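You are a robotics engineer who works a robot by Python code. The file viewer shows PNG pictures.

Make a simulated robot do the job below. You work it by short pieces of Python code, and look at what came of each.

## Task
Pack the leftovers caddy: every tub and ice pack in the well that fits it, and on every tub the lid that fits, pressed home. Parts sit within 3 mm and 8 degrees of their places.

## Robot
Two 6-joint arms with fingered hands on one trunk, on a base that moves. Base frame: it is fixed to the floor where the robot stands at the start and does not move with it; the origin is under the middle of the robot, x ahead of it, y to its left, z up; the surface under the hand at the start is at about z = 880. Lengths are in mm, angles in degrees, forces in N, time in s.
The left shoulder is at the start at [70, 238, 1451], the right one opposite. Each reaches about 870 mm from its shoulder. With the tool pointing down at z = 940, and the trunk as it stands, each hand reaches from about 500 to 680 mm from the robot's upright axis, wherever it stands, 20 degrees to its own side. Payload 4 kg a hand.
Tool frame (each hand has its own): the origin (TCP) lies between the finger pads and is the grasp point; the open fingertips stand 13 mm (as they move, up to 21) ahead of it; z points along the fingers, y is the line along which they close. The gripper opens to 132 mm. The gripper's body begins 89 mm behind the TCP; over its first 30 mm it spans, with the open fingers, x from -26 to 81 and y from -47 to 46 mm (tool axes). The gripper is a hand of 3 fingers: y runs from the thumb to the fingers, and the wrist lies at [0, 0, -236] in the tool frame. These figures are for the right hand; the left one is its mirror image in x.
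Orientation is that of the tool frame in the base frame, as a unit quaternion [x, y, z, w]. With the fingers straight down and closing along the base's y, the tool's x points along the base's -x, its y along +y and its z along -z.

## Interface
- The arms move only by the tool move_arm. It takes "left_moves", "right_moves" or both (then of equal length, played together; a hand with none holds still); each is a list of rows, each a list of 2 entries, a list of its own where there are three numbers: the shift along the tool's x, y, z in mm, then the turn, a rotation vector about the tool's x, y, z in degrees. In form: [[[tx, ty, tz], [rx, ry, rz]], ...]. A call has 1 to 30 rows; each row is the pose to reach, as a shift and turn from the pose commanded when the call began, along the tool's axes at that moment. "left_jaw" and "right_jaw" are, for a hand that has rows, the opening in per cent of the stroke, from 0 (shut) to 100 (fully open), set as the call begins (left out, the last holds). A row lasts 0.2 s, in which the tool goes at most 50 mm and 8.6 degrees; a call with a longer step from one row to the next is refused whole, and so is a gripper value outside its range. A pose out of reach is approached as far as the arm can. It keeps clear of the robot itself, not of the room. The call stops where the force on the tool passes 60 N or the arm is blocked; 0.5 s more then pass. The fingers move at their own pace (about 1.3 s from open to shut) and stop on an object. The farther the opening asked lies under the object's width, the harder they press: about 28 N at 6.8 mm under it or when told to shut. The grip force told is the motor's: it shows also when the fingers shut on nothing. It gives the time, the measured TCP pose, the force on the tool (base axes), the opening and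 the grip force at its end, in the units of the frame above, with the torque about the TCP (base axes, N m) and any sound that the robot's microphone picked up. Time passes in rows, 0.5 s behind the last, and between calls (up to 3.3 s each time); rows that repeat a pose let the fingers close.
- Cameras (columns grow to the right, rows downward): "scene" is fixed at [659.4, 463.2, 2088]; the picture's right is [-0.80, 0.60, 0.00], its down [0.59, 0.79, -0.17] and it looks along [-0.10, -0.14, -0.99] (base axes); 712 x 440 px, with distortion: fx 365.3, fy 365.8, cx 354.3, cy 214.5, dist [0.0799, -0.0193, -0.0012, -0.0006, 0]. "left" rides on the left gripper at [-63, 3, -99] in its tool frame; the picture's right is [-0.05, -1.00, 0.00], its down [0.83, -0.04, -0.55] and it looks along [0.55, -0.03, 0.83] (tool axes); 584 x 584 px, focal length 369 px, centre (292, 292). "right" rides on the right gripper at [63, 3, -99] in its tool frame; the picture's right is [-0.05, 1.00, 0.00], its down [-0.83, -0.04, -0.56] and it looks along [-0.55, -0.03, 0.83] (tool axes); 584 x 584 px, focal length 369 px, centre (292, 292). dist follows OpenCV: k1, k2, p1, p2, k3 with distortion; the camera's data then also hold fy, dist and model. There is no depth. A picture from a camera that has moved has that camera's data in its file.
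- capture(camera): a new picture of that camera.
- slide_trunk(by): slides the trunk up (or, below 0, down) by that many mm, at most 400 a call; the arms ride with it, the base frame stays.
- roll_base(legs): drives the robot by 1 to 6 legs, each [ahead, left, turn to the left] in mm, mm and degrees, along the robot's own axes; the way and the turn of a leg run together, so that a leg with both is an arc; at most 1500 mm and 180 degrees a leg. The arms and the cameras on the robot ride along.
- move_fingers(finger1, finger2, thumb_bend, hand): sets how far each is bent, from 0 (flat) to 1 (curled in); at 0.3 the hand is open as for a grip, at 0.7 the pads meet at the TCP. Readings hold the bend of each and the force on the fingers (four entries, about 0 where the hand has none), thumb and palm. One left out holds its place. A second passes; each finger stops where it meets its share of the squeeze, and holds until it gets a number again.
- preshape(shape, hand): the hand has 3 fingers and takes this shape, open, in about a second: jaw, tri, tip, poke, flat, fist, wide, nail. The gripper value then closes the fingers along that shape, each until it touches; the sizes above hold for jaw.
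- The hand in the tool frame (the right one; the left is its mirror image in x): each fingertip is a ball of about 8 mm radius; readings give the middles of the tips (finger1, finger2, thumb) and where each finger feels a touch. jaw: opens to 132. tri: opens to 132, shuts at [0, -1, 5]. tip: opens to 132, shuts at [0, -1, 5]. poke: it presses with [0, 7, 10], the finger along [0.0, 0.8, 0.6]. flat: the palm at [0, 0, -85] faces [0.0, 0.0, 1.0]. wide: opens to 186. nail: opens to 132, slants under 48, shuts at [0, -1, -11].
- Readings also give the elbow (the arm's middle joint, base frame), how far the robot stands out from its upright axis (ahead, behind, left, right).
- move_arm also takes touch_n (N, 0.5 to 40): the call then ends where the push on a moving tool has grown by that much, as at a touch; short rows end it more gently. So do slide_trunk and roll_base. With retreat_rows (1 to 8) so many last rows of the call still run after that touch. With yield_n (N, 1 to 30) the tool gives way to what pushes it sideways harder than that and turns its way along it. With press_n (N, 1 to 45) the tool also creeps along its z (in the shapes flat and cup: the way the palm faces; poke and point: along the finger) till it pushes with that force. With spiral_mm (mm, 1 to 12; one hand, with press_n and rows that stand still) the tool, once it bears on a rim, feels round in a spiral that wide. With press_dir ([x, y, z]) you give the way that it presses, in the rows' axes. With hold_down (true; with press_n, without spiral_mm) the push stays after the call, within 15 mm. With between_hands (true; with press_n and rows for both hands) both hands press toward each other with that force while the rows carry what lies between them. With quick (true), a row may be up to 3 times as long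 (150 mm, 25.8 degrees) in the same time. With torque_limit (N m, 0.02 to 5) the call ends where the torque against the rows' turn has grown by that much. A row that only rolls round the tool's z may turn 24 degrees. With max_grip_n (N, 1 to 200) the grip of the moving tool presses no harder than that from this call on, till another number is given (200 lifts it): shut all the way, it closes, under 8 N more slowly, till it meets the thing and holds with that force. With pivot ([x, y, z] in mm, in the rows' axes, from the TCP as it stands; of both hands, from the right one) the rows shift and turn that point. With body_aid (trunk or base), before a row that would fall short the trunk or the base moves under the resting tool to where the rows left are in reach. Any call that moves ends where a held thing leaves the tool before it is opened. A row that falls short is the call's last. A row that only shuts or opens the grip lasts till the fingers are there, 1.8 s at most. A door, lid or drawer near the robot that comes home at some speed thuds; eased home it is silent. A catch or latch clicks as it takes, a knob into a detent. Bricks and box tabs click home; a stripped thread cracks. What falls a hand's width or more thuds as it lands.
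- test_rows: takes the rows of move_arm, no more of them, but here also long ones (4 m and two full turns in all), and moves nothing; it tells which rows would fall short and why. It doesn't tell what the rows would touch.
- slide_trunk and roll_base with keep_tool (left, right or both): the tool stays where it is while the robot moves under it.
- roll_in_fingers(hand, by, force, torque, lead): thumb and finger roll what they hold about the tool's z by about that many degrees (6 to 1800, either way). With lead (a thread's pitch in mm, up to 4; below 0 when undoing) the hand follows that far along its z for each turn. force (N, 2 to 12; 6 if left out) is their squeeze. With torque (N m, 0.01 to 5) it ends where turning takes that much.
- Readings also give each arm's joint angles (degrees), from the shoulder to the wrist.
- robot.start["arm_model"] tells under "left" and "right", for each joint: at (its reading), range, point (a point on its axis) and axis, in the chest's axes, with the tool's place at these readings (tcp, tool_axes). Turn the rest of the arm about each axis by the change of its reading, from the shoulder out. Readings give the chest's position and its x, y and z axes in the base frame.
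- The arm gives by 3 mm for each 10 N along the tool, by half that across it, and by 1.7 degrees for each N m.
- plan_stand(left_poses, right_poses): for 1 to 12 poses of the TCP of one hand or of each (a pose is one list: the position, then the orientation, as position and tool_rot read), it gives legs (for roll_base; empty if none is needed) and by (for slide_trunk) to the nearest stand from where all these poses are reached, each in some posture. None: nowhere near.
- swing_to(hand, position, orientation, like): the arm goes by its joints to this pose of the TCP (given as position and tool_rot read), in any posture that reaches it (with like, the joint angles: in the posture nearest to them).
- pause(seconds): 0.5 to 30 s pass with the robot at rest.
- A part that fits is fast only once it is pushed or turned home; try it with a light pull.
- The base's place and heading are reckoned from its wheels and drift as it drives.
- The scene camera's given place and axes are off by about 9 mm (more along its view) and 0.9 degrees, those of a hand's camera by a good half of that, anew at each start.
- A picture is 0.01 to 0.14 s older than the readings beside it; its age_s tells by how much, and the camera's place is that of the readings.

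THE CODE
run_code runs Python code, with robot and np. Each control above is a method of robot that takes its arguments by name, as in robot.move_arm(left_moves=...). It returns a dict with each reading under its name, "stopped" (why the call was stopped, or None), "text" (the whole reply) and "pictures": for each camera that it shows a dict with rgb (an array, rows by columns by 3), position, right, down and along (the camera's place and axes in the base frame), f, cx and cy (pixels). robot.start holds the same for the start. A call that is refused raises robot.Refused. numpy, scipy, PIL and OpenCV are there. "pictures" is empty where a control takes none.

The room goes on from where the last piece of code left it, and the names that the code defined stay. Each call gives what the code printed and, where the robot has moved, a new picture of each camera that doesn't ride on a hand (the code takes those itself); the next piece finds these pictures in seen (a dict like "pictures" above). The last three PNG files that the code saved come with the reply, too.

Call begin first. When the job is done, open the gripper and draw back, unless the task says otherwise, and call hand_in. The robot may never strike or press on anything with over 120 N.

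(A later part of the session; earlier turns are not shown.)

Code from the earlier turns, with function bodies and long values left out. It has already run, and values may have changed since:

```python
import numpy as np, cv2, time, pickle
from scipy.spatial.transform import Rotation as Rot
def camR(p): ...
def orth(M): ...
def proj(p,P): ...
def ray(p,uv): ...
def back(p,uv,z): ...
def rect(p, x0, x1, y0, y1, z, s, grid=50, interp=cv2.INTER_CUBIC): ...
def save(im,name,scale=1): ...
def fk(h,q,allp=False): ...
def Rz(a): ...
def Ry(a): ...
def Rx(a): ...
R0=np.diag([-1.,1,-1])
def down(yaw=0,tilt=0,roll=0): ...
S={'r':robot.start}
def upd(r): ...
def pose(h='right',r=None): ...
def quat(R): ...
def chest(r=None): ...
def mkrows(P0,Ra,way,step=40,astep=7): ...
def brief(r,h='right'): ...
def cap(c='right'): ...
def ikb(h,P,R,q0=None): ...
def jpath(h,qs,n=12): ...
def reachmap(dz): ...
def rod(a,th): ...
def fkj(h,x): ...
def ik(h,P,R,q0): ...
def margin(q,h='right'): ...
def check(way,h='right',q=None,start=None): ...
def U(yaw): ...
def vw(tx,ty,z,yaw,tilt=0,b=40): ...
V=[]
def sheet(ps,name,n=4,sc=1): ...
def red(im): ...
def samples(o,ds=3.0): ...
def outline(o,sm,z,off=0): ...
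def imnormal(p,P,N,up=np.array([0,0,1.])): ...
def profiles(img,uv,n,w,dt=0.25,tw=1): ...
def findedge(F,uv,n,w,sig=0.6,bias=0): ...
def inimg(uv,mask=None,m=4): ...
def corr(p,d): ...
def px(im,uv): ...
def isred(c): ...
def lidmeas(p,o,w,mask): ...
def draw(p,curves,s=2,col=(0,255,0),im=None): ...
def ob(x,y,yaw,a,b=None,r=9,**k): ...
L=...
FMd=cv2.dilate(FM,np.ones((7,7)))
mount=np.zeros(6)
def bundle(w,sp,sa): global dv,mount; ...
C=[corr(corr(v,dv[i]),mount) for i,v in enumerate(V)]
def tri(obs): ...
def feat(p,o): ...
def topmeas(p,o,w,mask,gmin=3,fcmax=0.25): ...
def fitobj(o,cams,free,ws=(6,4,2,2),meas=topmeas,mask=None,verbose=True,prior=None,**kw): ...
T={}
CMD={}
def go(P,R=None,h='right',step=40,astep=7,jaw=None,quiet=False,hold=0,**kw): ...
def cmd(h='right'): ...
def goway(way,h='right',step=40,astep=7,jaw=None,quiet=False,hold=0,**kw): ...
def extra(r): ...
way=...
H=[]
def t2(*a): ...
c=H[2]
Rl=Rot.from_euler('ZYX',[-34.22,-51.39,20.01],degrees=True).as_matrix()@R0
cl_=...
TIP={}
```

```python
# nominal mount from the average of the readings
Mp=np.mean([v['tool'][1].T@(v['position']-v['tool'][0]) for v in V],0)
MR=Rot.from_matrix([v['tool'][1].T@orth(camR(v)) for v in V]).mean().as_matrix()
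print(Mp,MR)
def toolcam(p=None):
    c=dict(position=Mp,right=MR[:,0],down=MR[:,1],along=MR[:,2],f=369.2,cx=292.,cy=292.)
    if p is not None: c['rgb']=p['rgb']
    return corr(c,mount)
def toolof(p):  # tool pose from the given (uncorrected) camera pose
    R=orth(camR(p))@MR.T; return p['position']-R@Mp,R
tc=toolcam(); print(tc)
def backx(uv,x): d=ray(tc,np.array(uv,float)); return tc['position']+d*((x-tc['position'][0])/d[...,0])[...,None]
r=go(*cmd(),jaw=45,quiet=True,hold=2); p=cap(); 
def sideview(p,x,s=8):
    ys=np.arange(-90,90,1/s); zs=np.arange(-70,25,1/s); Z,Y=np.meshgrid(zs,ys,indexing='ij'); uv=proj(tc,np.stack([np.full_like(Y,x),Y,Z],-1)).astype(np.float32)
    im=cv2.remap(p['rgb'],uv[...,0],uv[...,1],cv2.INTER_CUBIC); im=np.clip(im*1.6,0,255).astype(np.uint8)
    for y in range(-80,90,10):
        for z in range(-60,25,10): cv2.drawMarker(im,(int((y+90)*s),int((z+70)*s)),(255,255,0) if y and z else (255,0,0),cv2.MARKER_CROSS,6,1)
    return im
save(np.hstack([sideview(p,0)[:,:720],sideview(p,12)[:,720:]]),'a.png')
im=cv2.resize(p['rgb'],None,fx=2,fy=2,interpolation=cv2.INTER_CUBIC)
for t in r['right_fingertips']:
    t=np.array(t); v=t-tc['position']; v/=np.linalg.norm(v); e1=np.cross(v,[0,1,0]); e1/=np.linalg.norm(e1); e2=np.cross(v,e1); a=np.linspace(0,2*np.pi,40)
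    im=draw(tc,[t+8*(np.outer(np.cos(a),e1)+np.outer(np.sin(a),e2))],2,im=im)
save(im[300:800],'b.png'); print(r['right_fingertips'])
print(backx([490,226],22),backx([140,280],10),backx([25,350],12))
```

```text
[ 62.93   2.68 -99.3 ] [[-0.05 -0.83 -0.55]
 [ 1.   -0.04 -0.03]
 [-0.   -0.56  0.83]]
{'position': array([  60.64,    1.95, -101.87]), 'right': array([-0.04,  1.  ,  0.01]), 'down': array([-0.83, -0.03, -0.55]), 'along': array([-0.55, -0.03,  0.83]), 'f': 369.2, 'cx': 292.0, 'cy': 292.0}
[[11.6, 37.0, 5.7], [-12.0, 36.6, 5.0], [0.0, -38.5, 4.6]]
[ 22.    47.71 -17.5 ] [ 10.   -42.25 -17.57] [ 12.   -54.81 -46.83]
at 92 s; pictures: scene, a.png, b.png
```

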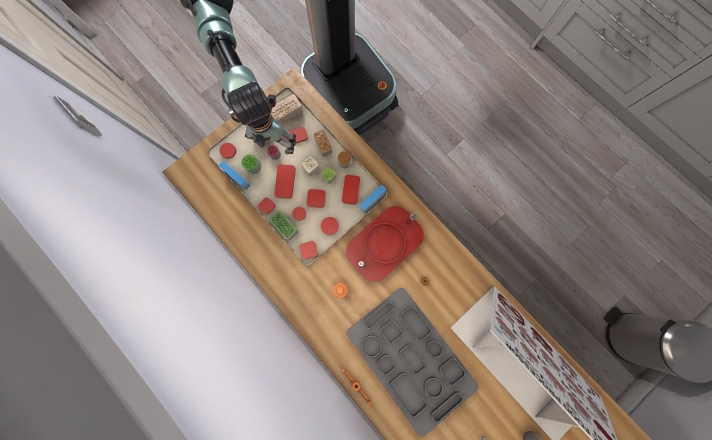

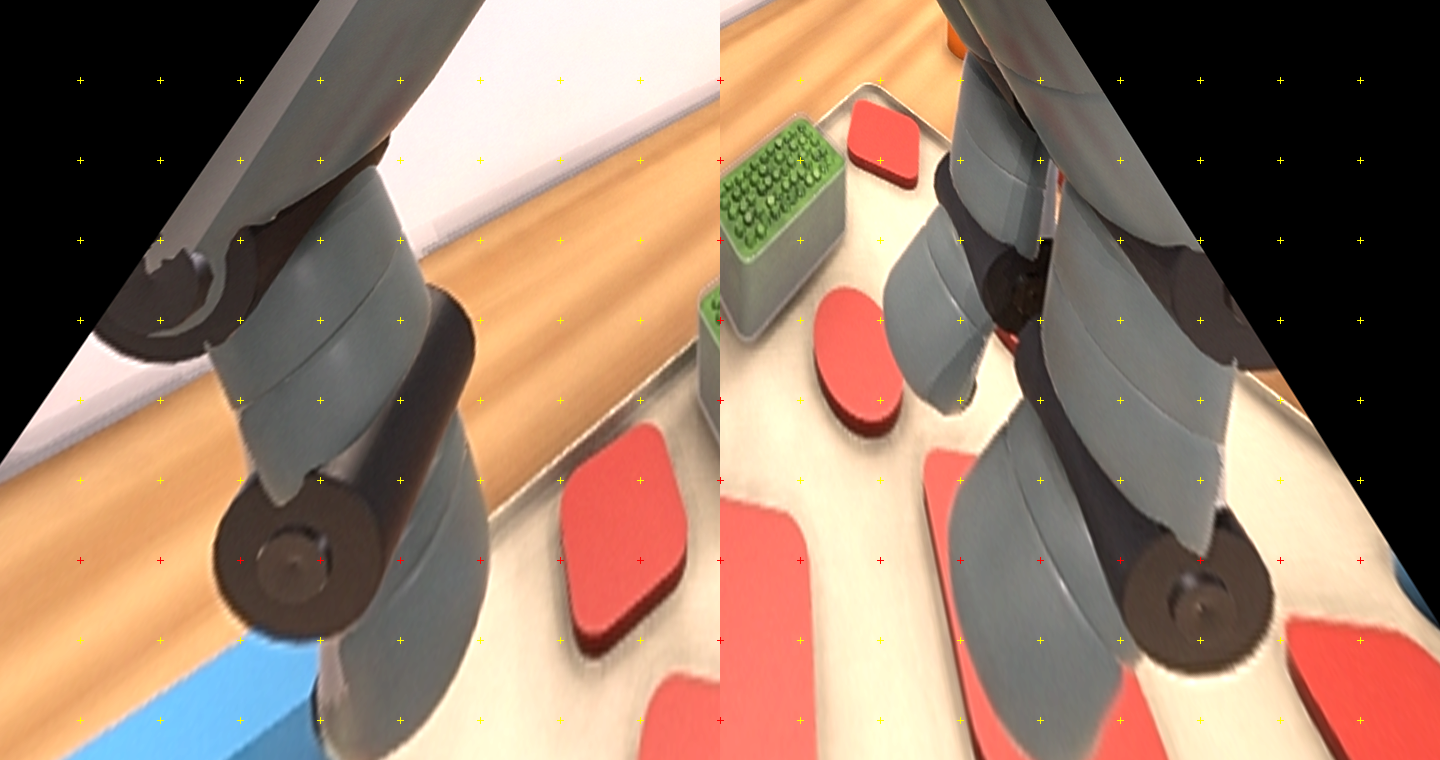

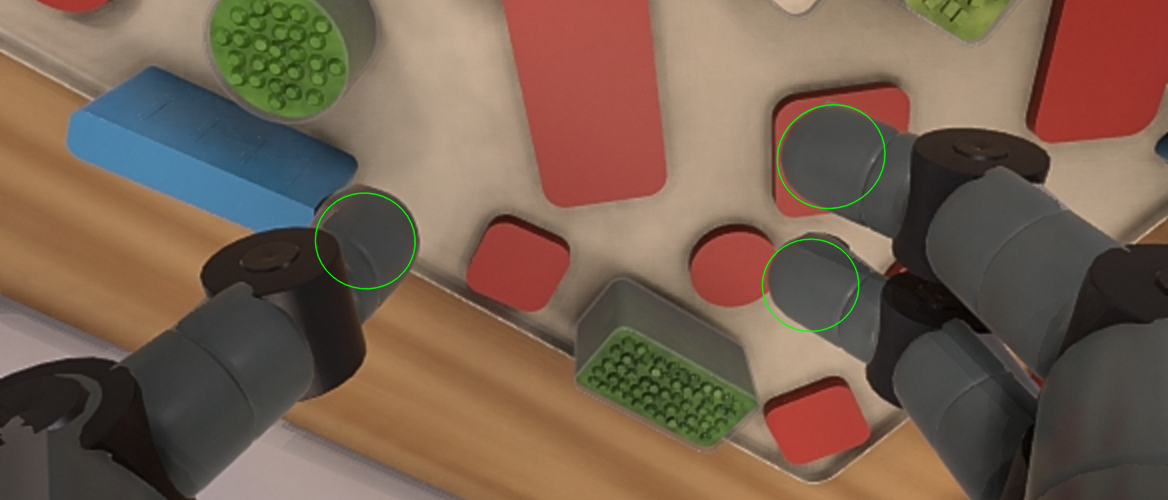

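```python
def basepose(): return np.array(S['r']['robot x, y, heading'],float)
def drive(x,y,hd=None):
    b=basepose(); hd=b[2] if hd is None else hd
    d=Rz(-b[2])@np.array([x-b[0],y-b[1],0]); P,R=cmd(); c0,C0=chest()
    r=upd(robot.roll_base(legs=[[float(d[0]),float(d[1]),float(hd-b[2])]]))
    CMD.clear(); print('base',r['robot x, y, heading'],'stop',r['stopped']); extra(r); return r
go(*cmd(),jaw=100,quiet=True,hold=2)
r=drive(95,310); brief(r)
p=corr(cap(),mount); save(p['rgb'],'a.png')
```

```text
base [92.7, 284.4, 90.8] stop None
right P [ 643.8  756.4 1108.9] ypr [44.56 -0.04  0.11] F [0.0, 0.0, 0.6] T [0.01, -0.04, -0.02] w 131.8 g 0.0 stop None
at 97 s; pictures: scene, a.png
```

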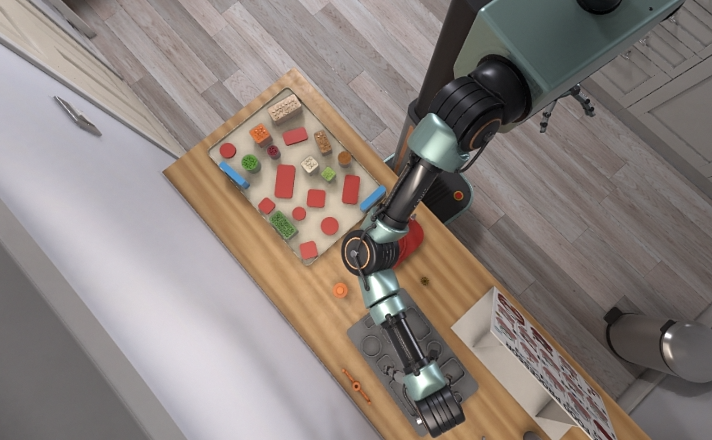

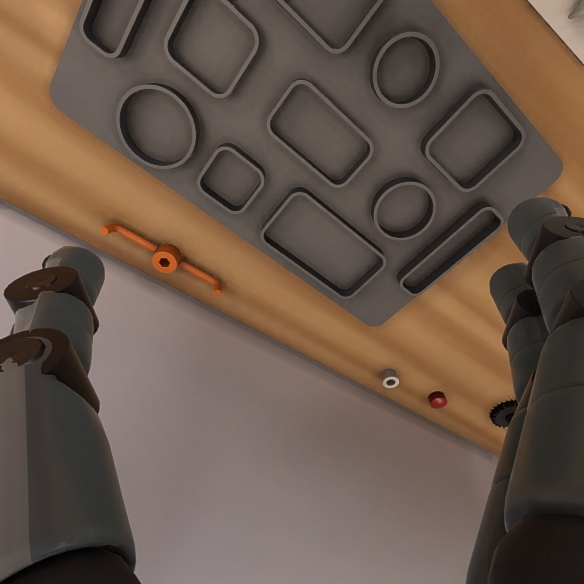

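```python
way=[vw(640,740,1070,90),vw(640,680,1050,45),vw(620,790,1060,0),vw(640,800,1070,-45),vw(620,800,1060,-90),vw(620,840,1020,-60),vw(620,700,1010,-20,0,20),vw(640,690,1010,90,0,0),vw(620,810,1010,70,0,0)]
for w,c in zip(way,check(way)): print(w[0],c)
```

```text
[ 640.  700. 1070.] (26, [-1, 61, 88, 61, -89, -91])
[ 611.72  651.72 1050.  ] (43, [-21, 74, 100, 71, -72, -34])
[ 580.  790. 1060.] (14, [22, 37, 76, 34, -101, -8])
[ 611.72  828.28 1070.  ] (16, [34, 35, 60, 28, -99, 29])
[ 620.  840. 1060.] (20, [38, 34, 52, 26, -95, 71])
[ 600.    874.64 1020.  ] (15, [50, 27, 30, 17, -83, 37])
[ 601.21  706.84 1010.  ] (21, [2, 48, 86, 48, -89, 18])
[ 640.  690. 1010.] (27, [-2, 54, 83, 54, -84, -95])
[ 620.  810. 1010.] (24, [30, 34, 55, 29, -90, -88])
at 97 s; pictures: none, as the robot has not moved
```

```python
way[5]=vw(620,810,1020,-60)
VC=[]
for P,R in way:
    r=go(P,R,quiet=True,hold=3)
    if r['bad']: break
    p=cap(); VC.append(p); Pt,Rt=toolof(p); print(Pt-P,np.degrees(Rot.from_matrix(Rt@R.T).as_rotvec()),pose()[0]-Pt)
CC=[corr(v,mount) for v in VC]
sheet(VC,'a.png',3)
save(rect(CC[0],500,790,570,1010,898,3,50),'b.png')
save(VC[7]['rgb'][:400],'c.png',2.5)
```

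```text
[-3.73  0.63 -1.72] [-0.11 -0.02  0.05] [ 1.03 -0.03  1.22]
[-1.29  1.04 -0.18] [-0.21 -0.08  0.14] [ 0.77  0.04 -1.22]
[-0.3   3.74  1.32] [0.03 0.08 0.06] [-1.   -0.94 -1.02]
[0.37 3.07 0.36] [0.12 0.2  0.04] [-0.68  0.95 -0.46]
[ 0.02  1.45 -0.47] [ 0.16  0.01 -0.08] [-0.12  0.35 -0.83]
[ 0.7   2.13 -1.11] [ 0.03 -0.04  0.09] [-0.2   0.03  0.91]
[-1.42  0.29 -1.63] [-0.08 -0.03 -0.19] [0.81 0.67 1.33]
[ 0.16  0.81 -0.25] [0.05 0.13 0.  ] [-0.86 -0.21  1.55]
[-2.21  0.6   0.66] [-0.17  0.18 -0.07] [1.11 0.8  0.04]
at 117 s; pictures: scene, a.png, b.png, c.png
```

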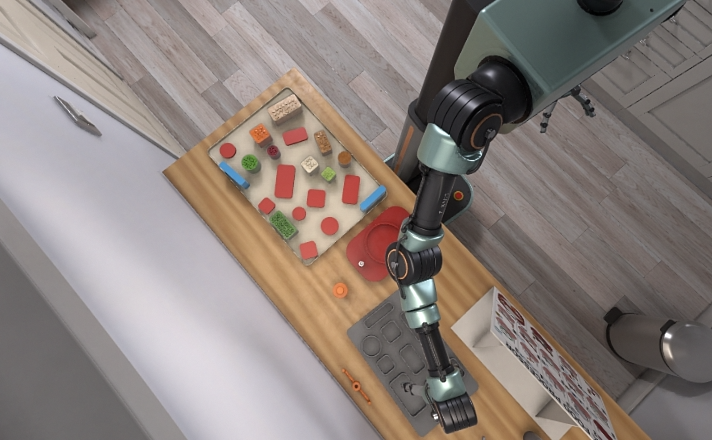

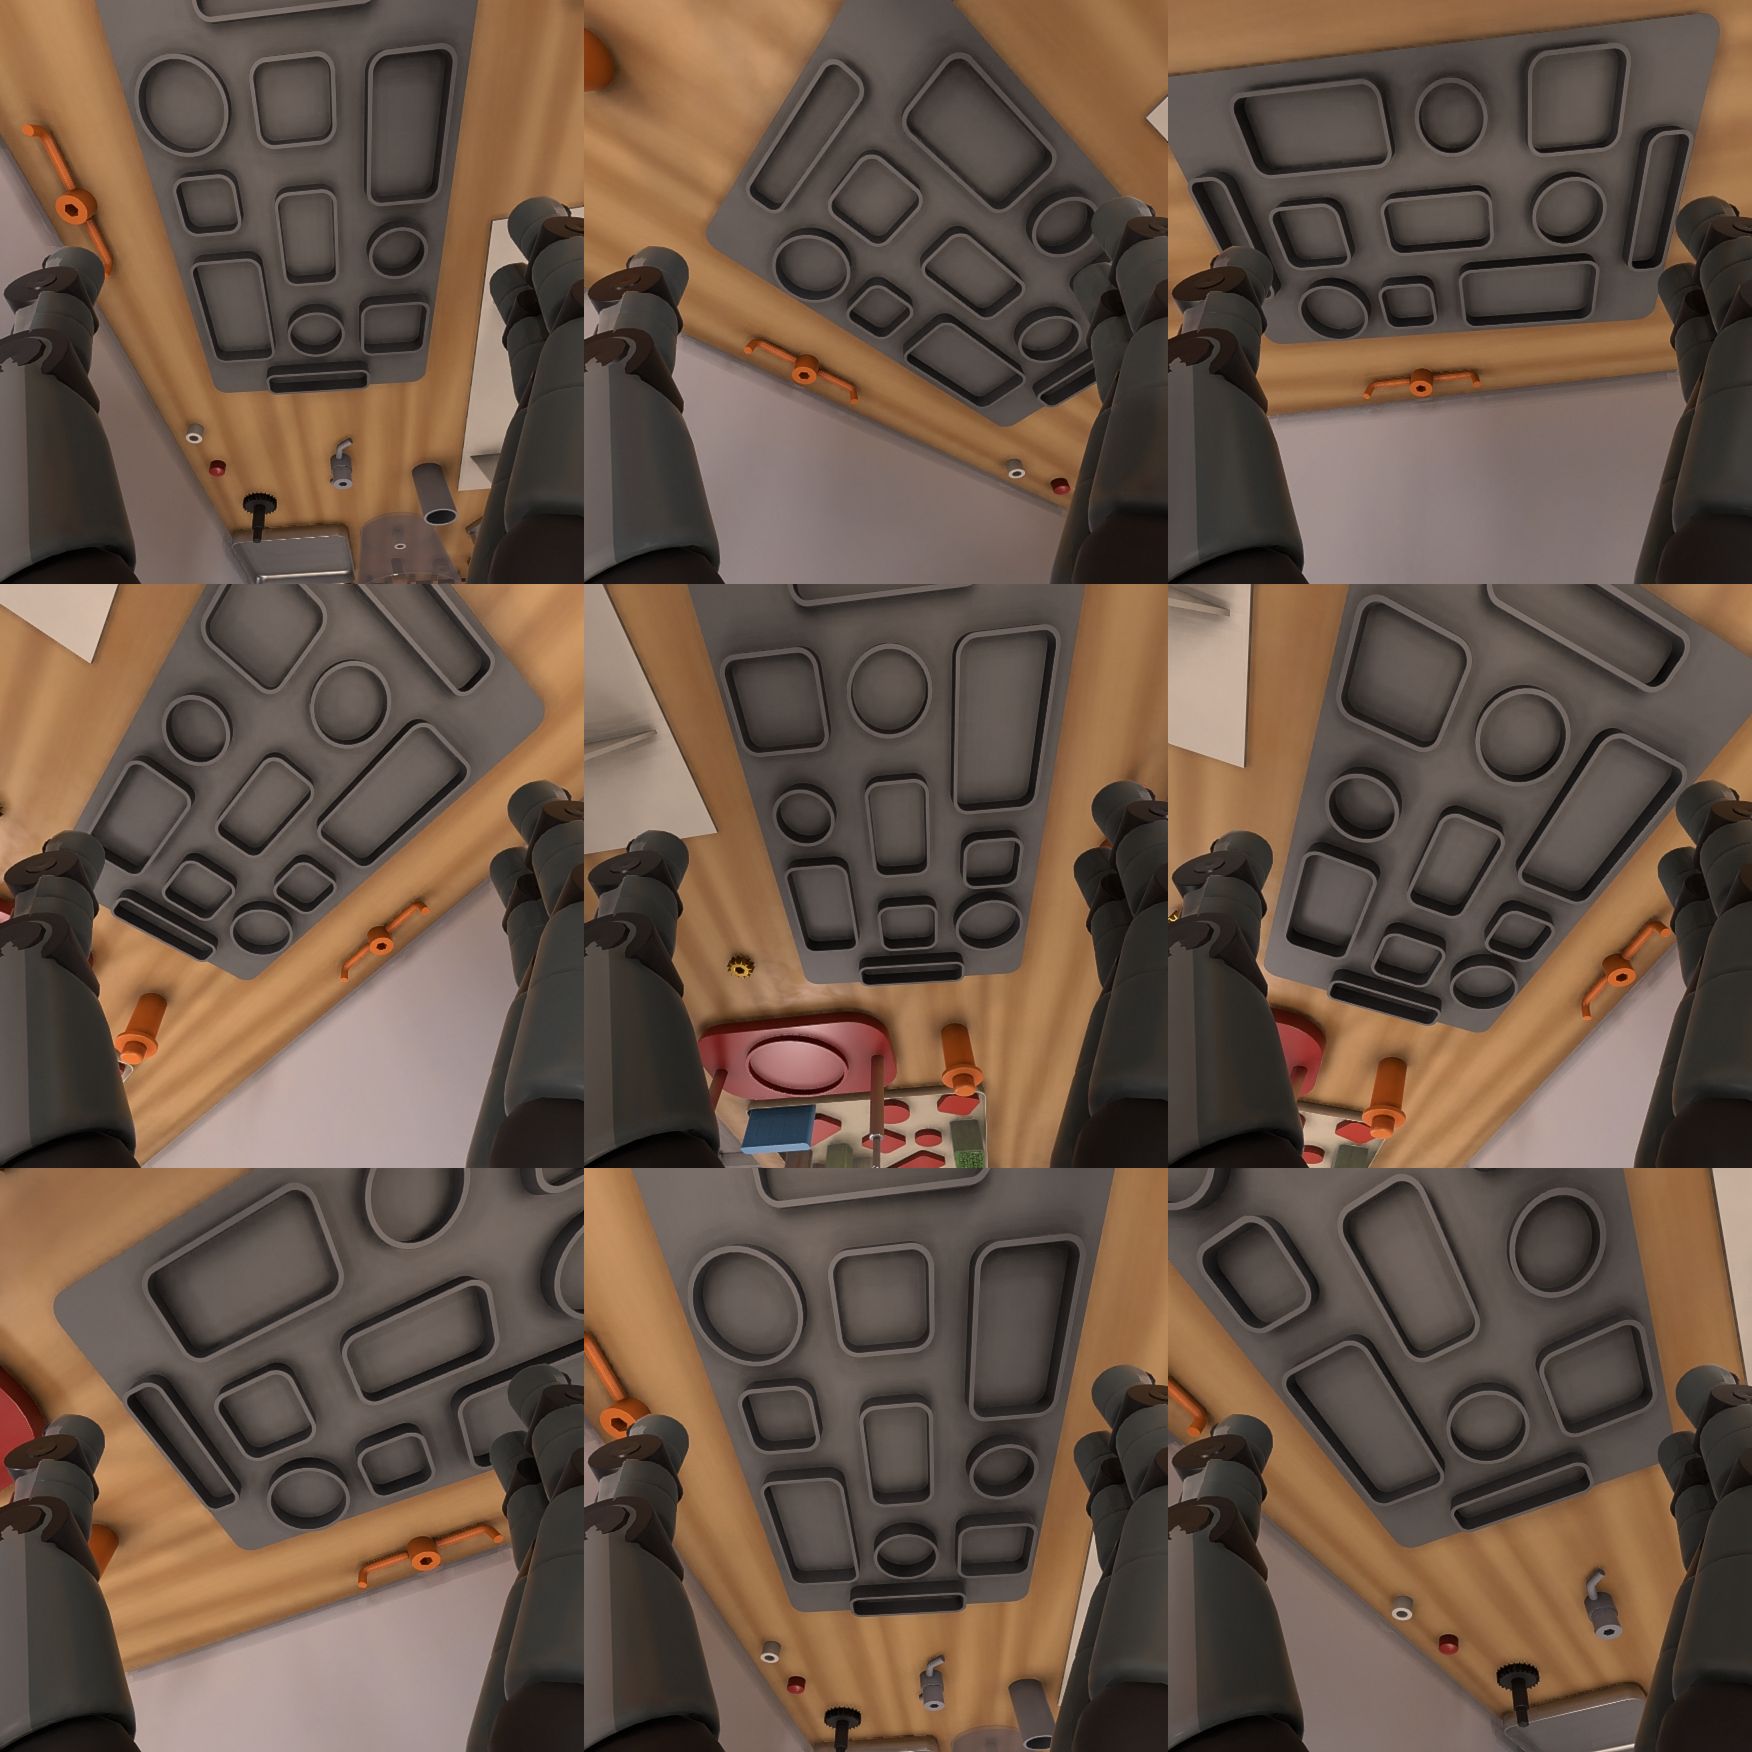

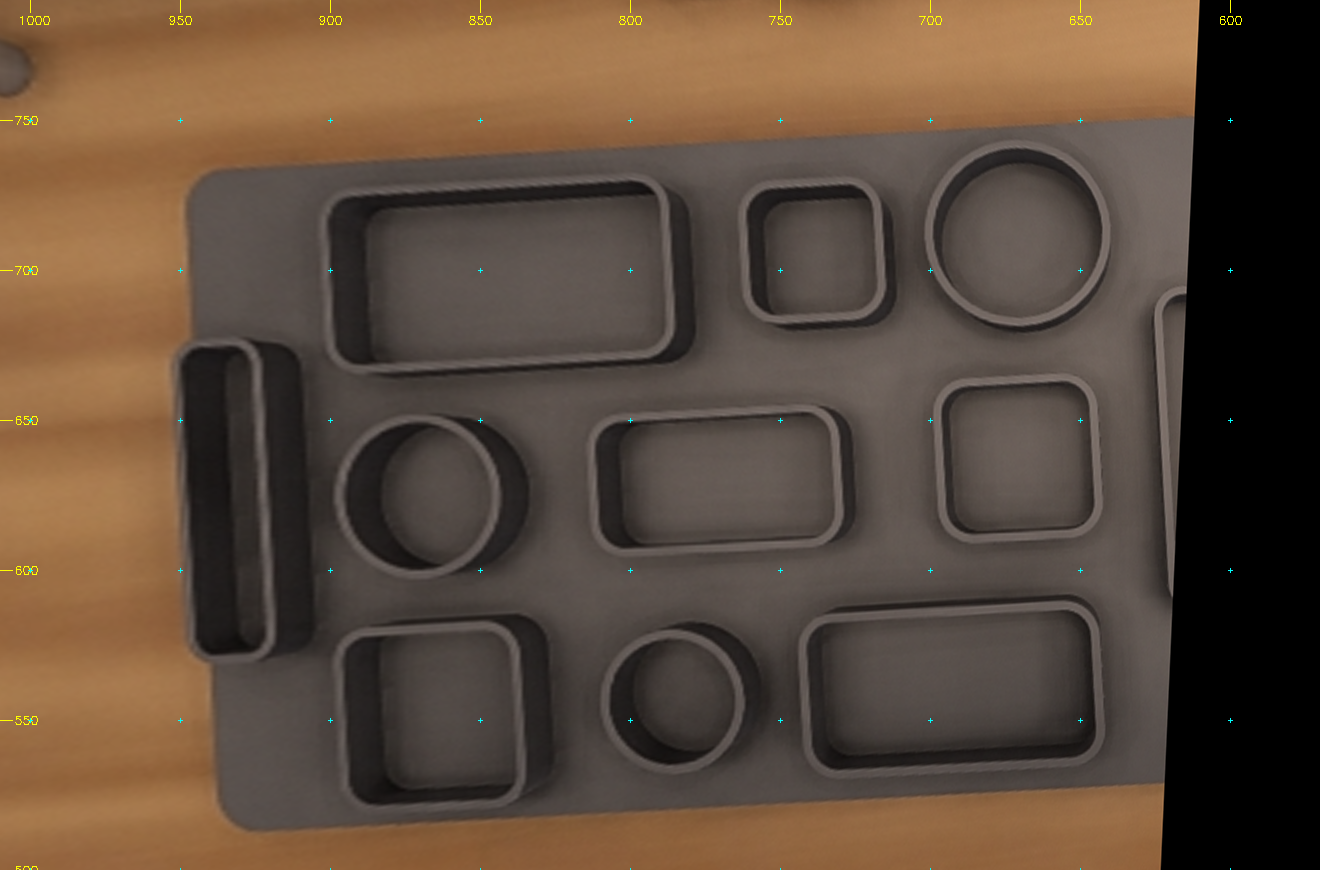

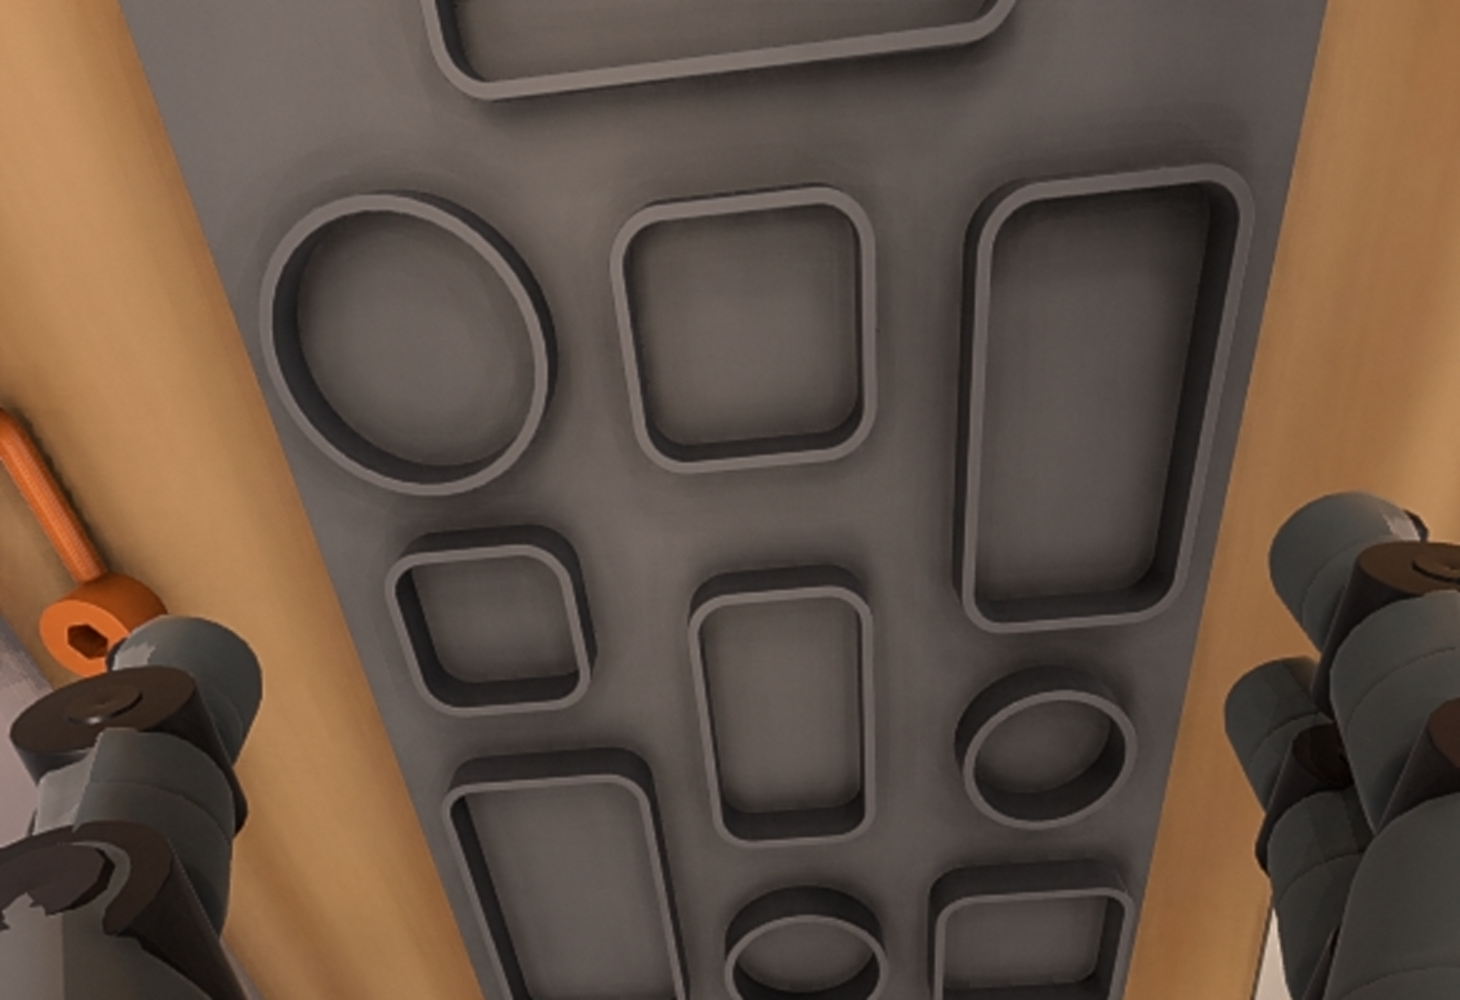

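```python
lib7 = r'''
WT=[3.0]
def wellmeas(p,o,w,mask,gmin=2.5):
    sm=samples(o,3.0); out=[]; F=p['rgb'].astype(np.float32).mean(-1)
    for kind,off,sg in (('i',0,1),('o',WT[0],-1)):
        Pt,N=outline(o,sm,o['zt'],off)
        if ((Pt-p['position'])@p['along']).min()<20: return []
        v=p['position']-Pt; fc=(v*N).sum(1)/v[:,2]*(-sg)
        uv,n=imnormal(p,Pt,N); ok=inimg(uv,mask)&(fc>0.12)
        if not ok.any(): continue
        d,g=findedge(np.ascontiguousarray(F*sg),uv,n,w); e=uv+n*d[:,None]; c=px(p['rgb'],e+sg*n*1.5); c2=px(p['rgb'],e-sg*n*2)
        ok&=(g>gmin)&(c[:,0]-c[:,2]<0.25*c[:,0])&(c2.max(1)<85)&(c2.max(1)-c2.min(1)<16)
        if ok.any(): out.append((kind,sm[ok],e[ok],n[ok]))
    return out
def pts(o,kind,sm):
    if kind in 'tb': return outline(o,sm,o['z'+kind])[0]
    return outline(o,sm,o['zt'],WT[0] if kind=='o' else 0)[0]
'''
open('lib7.py','w').write(lib7); exec(lib7)
Wl={'rL':ob(698.3,843.3,92.7,110,57),'sS':ob(706.3,739.3,2.7,43,43),'cL':ob(712.3,671,0,56),'cM':ob(624.7,870.7,0,49.5),'rS':ob(630.3,771.3,92.7,78,43),'sM':ob(637.3,670.7,2.7,50,50),
'sL':ob(551.7,866.7,2.7,57,57),'cS':ob(556.7,785.7,0,42.5),'rM':ob(561.3,693,92.7,94,50),'i2':ob(623.3,931,2.7,102,24,7),'i1':ob(639,608,2.7,102,24,7)}
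for k,o in Wl.items(): o['zt']=898 if k[0]!='i' else 902
dvc=np.zeros((len(VC),6)); wk=list(Wl); FF=('x','y','yaw','a','b','r','zt')
def bundle2(w,sp,sa):
    global dvc
    cams=[corr(corr(v,dvc[i]),mount) for i,v in enumerate(VC)]
    M=[(i,k,m) for i,c in enumerate(cams) for k in wk for m in wellmeas(c,Wl[k],w,FMd)]
    x0=np.r_[WT[0],np.ravel([[Wl[k][f] for f in FF] for k in wk]),dvc.ravel()]; n0=1+7*len(wk)
    def f(x):
        WT[0]=x[0]
        for j,k in enumerate(wk): Wl[k].update(dict(zip(FF,x[1+7*j:8+7*j])))
        d=x[n0:].reshape(-1,6); cs=[corr(corr(v,d[i]),mount) for i,v in enumerate(VC)]
        return np.concatenate([((proj(cs[i],pts(Wl[k],kind,sm))-e)*n).sum(1) for i,k,(kind,sm,e,n) in M])
    x=x0.copy(); pw=np.r_[2,np.tile([.05,.05,.3,.3,.3,.3,.05],len(wk)),np.tile([1/sp]*3+[1/sa]*3,len(VC))]; xr=np.r_[x0[:n0],np.zeros(6*len(VC))]
    r=f(x); J=np.stack([(f(x+0.01*np.eye(len(x))[j])-r)/0.01 for j in range(len(x))],1); dx=np.zeros(len(x))
    for it in range(15):
        rr=r+J@dx; sc=max(0.2,1.5*np.median(np.abs(rr))); W=1/(1+(rr/(2*sc))**2)/ (3*sc)**2
        Hh=J.T@(J*W[:,None])+np.diag(pw**2); dx=-np.linalg.solve(Hh,J.T@(W*r)+pw**2*(x-xr))
    x=x+dx; r=f(x); dvc=x[n0:].reshape(-1,6)
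    print('n',len(r),'med',np.median(np.abs(r)),'wt',WT,'dv',dvc.std(0))
for w in (9,6,4,3,2,2): bundle2(w,0.7,0.06)
for k in wk: print(k,{a:round(float(b),1) for a,b in Wl[k].items()})
CC=[corr(corr(v,dvc[i]),mount) for i,v in enumerate(VC)]
save(draw(CC[2],[outline(o,samples(o,1),o['zt'])[0] for o in Wl.values()],2.5)[:900],'a.png'); print(dvc)
```

```text
n 4260 med 0.06395130701524204 wt [np.float64(2.798763499296072)] dv [0.46 0.72 0.48 0.03 0.02 0.05]
n 4173 med 0.053321181515176806 wt [np.float64(2.7677788404025367)] dv [0.48 0.71 0.49 0.03 0.02 0.05]
n 4179 med 0.05283169179090118 wt [np.float64(2.7680821352068)] dv [0.48 0.71 0.49 0.03 0.02 0.05]
n 4179 med 0.05268530147487636 wt [np.float64(2.7678720239584558)] dv [0.48 0.71 0.49 0.03 0.02 0.05]
n 4179 med 0.05284871512644026 wt [np.float64(2.767718976227079)] dv [0.48 0.71 0.49 0.03 0.02 0.05]
n 4179 med 0.0527552745348393 wt [np.float64(2.767778713168953)] dv [0.48 0.71 0.49 0.03 0.02 0.05]
rL {'x': 699.3, 'y': 842.6, 'yaw': 93.0, 'a': 110.3, 'b': 56.1, 'r': 9.2, 'round': 0.0, 'zt': 900.3}
sS {'x': 706.8, 'y': 738.4, 'yaw': 3.1, 'a': 42.0, 'b': 42.0, 'r': 9.2, 'round': 0.0, 'zt': 900.4}
cL {'x': 712.4, 'y': 670.3, 'yaw': -0.0, 'a': 55.9, 'b': 56.0, 'r': 9.0, 'round': 1.0, 'zt': 900.4}
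cM {'x': 625.5, 'y': 868.8, 'yaw': 0.0, 'a': 49.0, 'b': 49.5, 'r': 9.0, 'round': 1.0, 'zt': 900.3}
rS {'x': 630.7, 'y': 770.5, 'yaw': 93.1, 'a': 78.2, 'b': 42.0, 'r': 9.1, 'round': 0.0, 'zt': 900.4}
sM {'x': 638.0, 'y': 670.4, 'yaw': 3.1, 'a': 49.0, 'b': 49.0, 'r': 9.1, 'round': 0.0, 'zt': 900.5}
sL {'x': 552.3, 'y': 864.9, 'yaw': 3.1, 'a': 56.1, 'b': 56.1, 'r': 9.1, 'round': 0.0, 'zt': 900.4}
cS {'x': 557.6, 'y': 784.7, 'yaw': -0.0, 'a': 41.9, 'b': 42.5, 'r': 9.0, 'round': 1.0, 'zt': 900.4}
rM {'x': 561.5, 'y': 692.4, 'yaw': 93.0, 'a': 94.2, 'b': 49.1, 'r': 9.2, 'round': 0.0, 'zt': 900.5}
i2 {'x': 624.1, 'y': 933.2, 'yaw': 3.1, 'a': 102.2, 'b': 24.0, 'r': 7.1, 'round': 0.0, 'zt': 900.3}
i1 {'x': 641.4, 'y': 608.3, 'yaw': 3.1, 'a': 102.0, 'b': 23.9, 'r': 7.1, 'round': 0.0, 'zt': 900.5}
[[-0.52 -0.18 -0.41 -0.04 -0.02  0.03]
 [-0.73  0.42  0.43 -0.04 -0.03  0.07]
 [-0.56 -0.69  0.26 -0.01 -0.02  0.02]
 [-0.51 -0.59  0.16  0.04  0.03  0.05]
 [-0.4  -0.97  0.85 -0.06 -0.01 -0.1 ]
 [-0.62 -0.02 -0.59  0.   -0.01 -0.06]
 [ 0.74  1.42 -0.78 -0.06  0.02  0.01]
 [ 0.26 -0.26 -0.01  0.01  0.01 -0.01]
 [ 0.15  0.67 -0.05 -0.02 -0.    0.03]]
at 117 s; pictures: a.png
```

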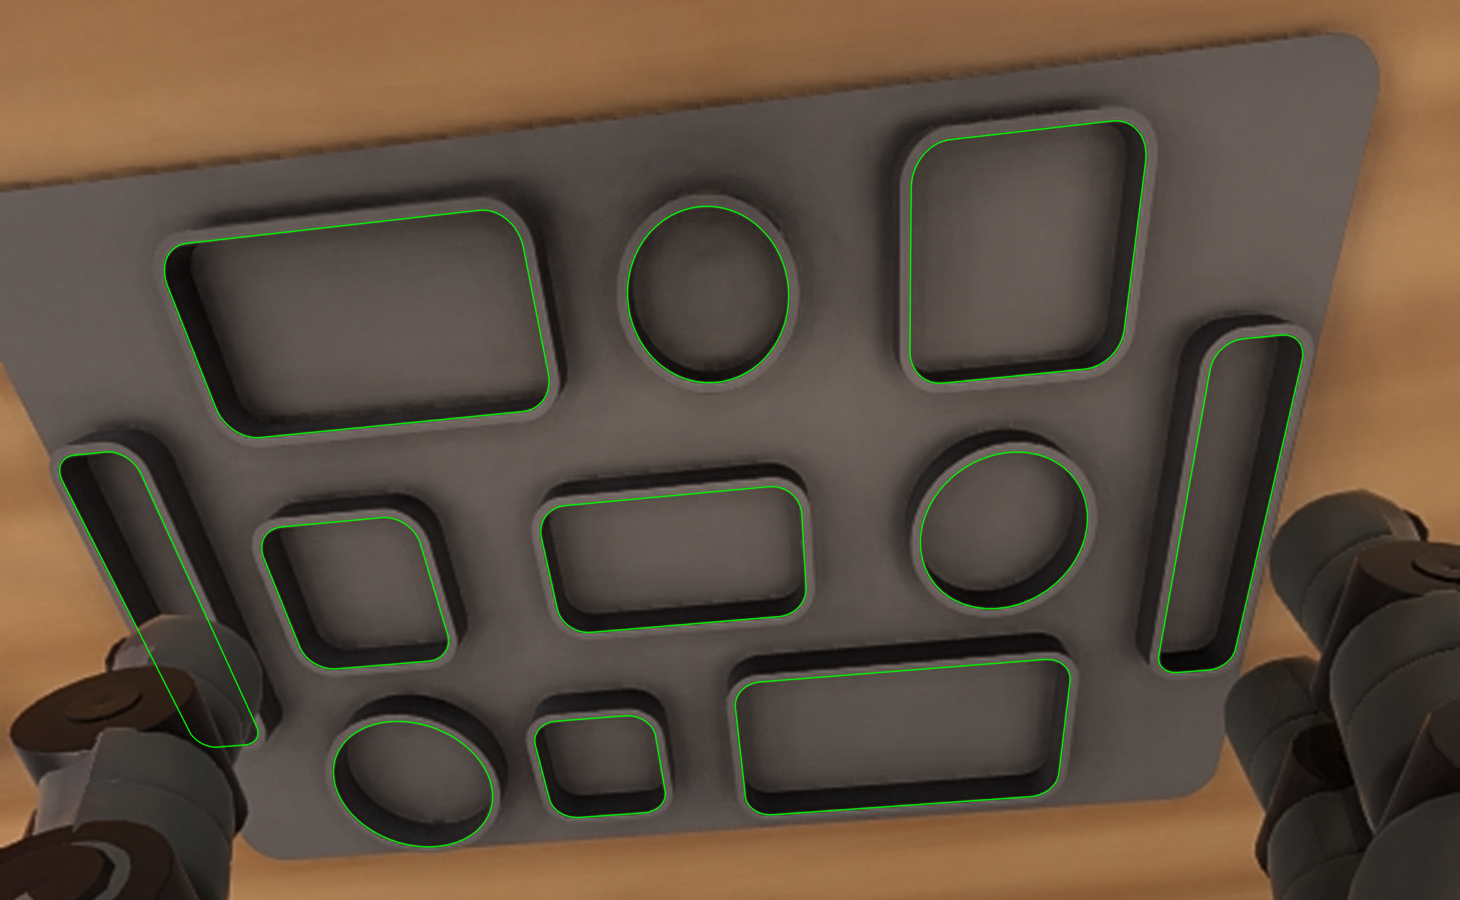

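```python
# well floor
def floormeas(p,o,w,mask):
    sm=samples(o,3.0); F=p['rgb'].astype(np.float32).mean(-1); Pt,N=outline(o,sm,o['zb'])
    if ((Pt-p['position'])@p['along']).min()<20: return []
    v=p['position']-Pt; fc=-(v*N).sum(1)/v[:,2]; uv,n=imnormal(p,Pt,N); ok=inimg(uv,mask)&(fc>0.35)&(fc<1)
    d,g=findedge(np.ascontiguousarray(-F),uv,n,w); ok&=g>2
    return [('b',sm[ok],(uv+n*d[:,None])[ok],n[ok])] if ok.any() else []
for k in ['rL','sL','rM','cL','sM']:
    Wl[k]['zb']=886; fitobj(Wl[k],CC,['zb'],meas=floormeas,mask=FMd)
def rimmeas(p,o,w,mask,which='t'):
    sm=samples(o,2.0); im=p['rgb'].astype(np.float32); F=np.ascontiguousarray(im[...,0]-im[...,2]); Pt,N=outline(o,sm,o['z'+which])
    if ((Pt-p['position'])@p['along']).min()<20: return []
    v=p['position']-Pt; fc=(v*N).sum(1)/v[:,2]; uv,n=imnormal(p,Pt,N); ok=inimg(uv,mask)&((fc<-0.1) if which=='t' else (fc>0.1))
    if not ok.any(): return []
    d,g=findedge(F,uv,n,w); ok&=g>1.5
    return [(which,sm[ok],(uv+n*d[:,None])[ok],n[ok])] if ok.any() else []
NOM={'S':(40,76),'M':(47,92),'L':(54,108)}
for k,o in T.items():
    if k[0]=='i': continue
    w_,l_=NOM[k[1]]; q=dict(o,a=l_ if k[0]=='r' else w_,b=w_,r=8,zt=o['zt']+3)
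    print(k,'food %.1f'%o['zt'],end=' '); fitobj(q,C+H[:2],['zt','a']+(['b'] if k[0]!='c' else []),ws=(3,2,1.5,1.5),meas=rimmeas,mask=FMd)
    q2=dict(q); print('     bottom',end=' '); fitobj(q2,C+H[:2],['zb','a']+(['b'] if k[0]!='c' else []),ws=(3,2,1.5,1.5),meas=rimmeas,mask=FMd,which='b')
    o['rim']=q['zt']
```

```text
{'zb': 887.01} n 334 med 0.06 in 1.00
{'zb': 886.86} n 65 med 0.09 in 1.00
{'zb': 886.87} n 150 med 0.07 in 1.00
{'zb': 886.95} n 151 med 0.06 in 0.99
{'zb': 887.04} n 100 med 0.05 in 1.00
sL food 929.0 {'zt': 933.49, 'a': 54.15, 'b': 53.98} n 584 med 0.20 in 0.94
     bottom {'zb': 882.97, 'a': 54.16, 'b': 54.34} n 454 med 0.27 in 0.90
cS food 921.4 {'zt': 925.21, 'a': 40.0} n 401 med 0.19 in 0.91
     bottom {'zb': 884.13, 'a': 40.4} n 266 med 0.22 in 0.97
cL food 929.5 {'zt': 933.68, 'a': 53.7} n 193 med 0.20 in 0.91
     bottom {'zb': 884.39, 'a': 54.29} n 398 med 0.20 in 0.91
sM food 924.4 {'zt': 929.46, 'a': 47.01, 'b': 46.94} n 442 med 0.20 in 0.94
     bottom {'zb': 883.28, 'a': 47.3, 'b': 46.96} n 284 med 0.30 in 0.88
sS food 921.7 {'zt': 925.59, 'a': 40.02, 'b': 40.01} n 328 med 0.25 in 0.87
     bottom {'zb': 885.16, 'a': 40.59, 'b': 40.45} n 224 med 0.40 in 0.72
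rL food 928.2 {'zt': 933.69, 'a': 108.06, 'b': 54.17} n 564 med 0.21 in 0.90
     bottom {'zb': 883.14, 'a': 108.29, 'b': 54.1} n 660 med 0.26 in 0.87
rS food 921.3 {'zt': 925.63, 'a': 75.98, 'b': 40.01} n 568 med 0.26 in 0.91
     bottom {'zb': 883.3, 'a': 75.93, 'b': 40.22} n 367 med 0.28 in 0.88
cM food 927.5 {'zt': 929.76, 'a': 47.0} n 192 med 0.17 in 0.95
     bottom {'zb': 884.33, 'a': 47.48} n 259 med 0.22 in 0.89
rM food 926.3 {'zt': 930.09, 'a': 91.59, 'b': 48.18} n 384 med 0.17 in 0.83
     bottom {'zb': 885.79, 'a': 92.61, 'b': 46.93} n 403 med 0.46 in 0.68
at 117 s; pictures: none, as the robot has not moved
```

```python
def traymeas(p,o,w,mask):
    sm=samples(o,6.0); im=p['rgb'].astype(np.float32); F=np.ascontiguousarray(-im[...,2]); Pt,N=outline(o,sm,o['zt'])
    ok=((Pt-p['position'])@p['along'])>40; sm,Pt,N=sm[ok],Pt[ok],N[ok]
    v=p['position']-Pt; fc=(v*N).sum(1)/v[:,2]; uv,n=imnormal(p,Pt,N); ok=inimg(uv,mask)&(fc<-0.1)
    if not ok.any(): return []
    sm,uv,n=sm[ok],uv[ok],n[ok]; d,g=findedge(F,uv,n,w); e=uv+n*d[:,None]; co=px(p['rgb'],e+3*n); ci=px(p['rgb'],e-1.5*n)
    ok=(g>4)&(co[:,0]>1.5*co[:,2])&(co[:,0]<1.6*co[:,1])&(co[:,1]>1.15*co[:,2])&(ci[:,0]<1.7*ci[:,2])
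    return [('t',sm[ok],e[ok],n[ok])] if ok.any() else []
TR=ob(606,94,7.5,352,518,15,zt=895,zb=881)
fitobj(TR,C+H,['x','y','yaw','a','b','r','zt'],ws=(12,9,6,4,2,2),meas=traymeas,mask=FMd)
save(draw(C[4],[outline(TR,samples(TR,2),TR['zt'])[0][outline(TR,samples(TR,2),TR['zt'])[0][:,0]>450]],2),'a.png')
print('finger hub',backx([372,225],22),backx([490,226],22),backx([567,228],22))
print('thumb hub',backx([252,271],10),backx([140,280],10),backx([38,283],10))
print('mid hub f',backx([478,278],23.5),backx([590,290],23.5),' t',backx([128,330],12),backx([25,350],12),backx([20,355],12))
```

```text
{'x': 606.4, 'y': 89.37, 'yaw': 7.7, 'a': 359.06, 'b': 519.29, 'r': 15.83, 'zt': 894.19} n 1380 med 0.14 in 0.93
finger hub [ 22.    19.64 -14.27] [ 22.    47.71 -17.5 ] [ 22.    64.44 -20.21]
thumb hub [ 10.   -12.16 -14.77] [ 10.   -42.25 -17.57] [ 10.   -70.58 -17.37]
mid hub f [ 23.5   34.08 -43.34] [ 23.5   51.01 -48.35]  t [ 12.   -35.77 -41.36] [ 12.   -54.81 -46.83] [ 12.   -54.92 -48.28]
at 117 s; pictures: a.png
```

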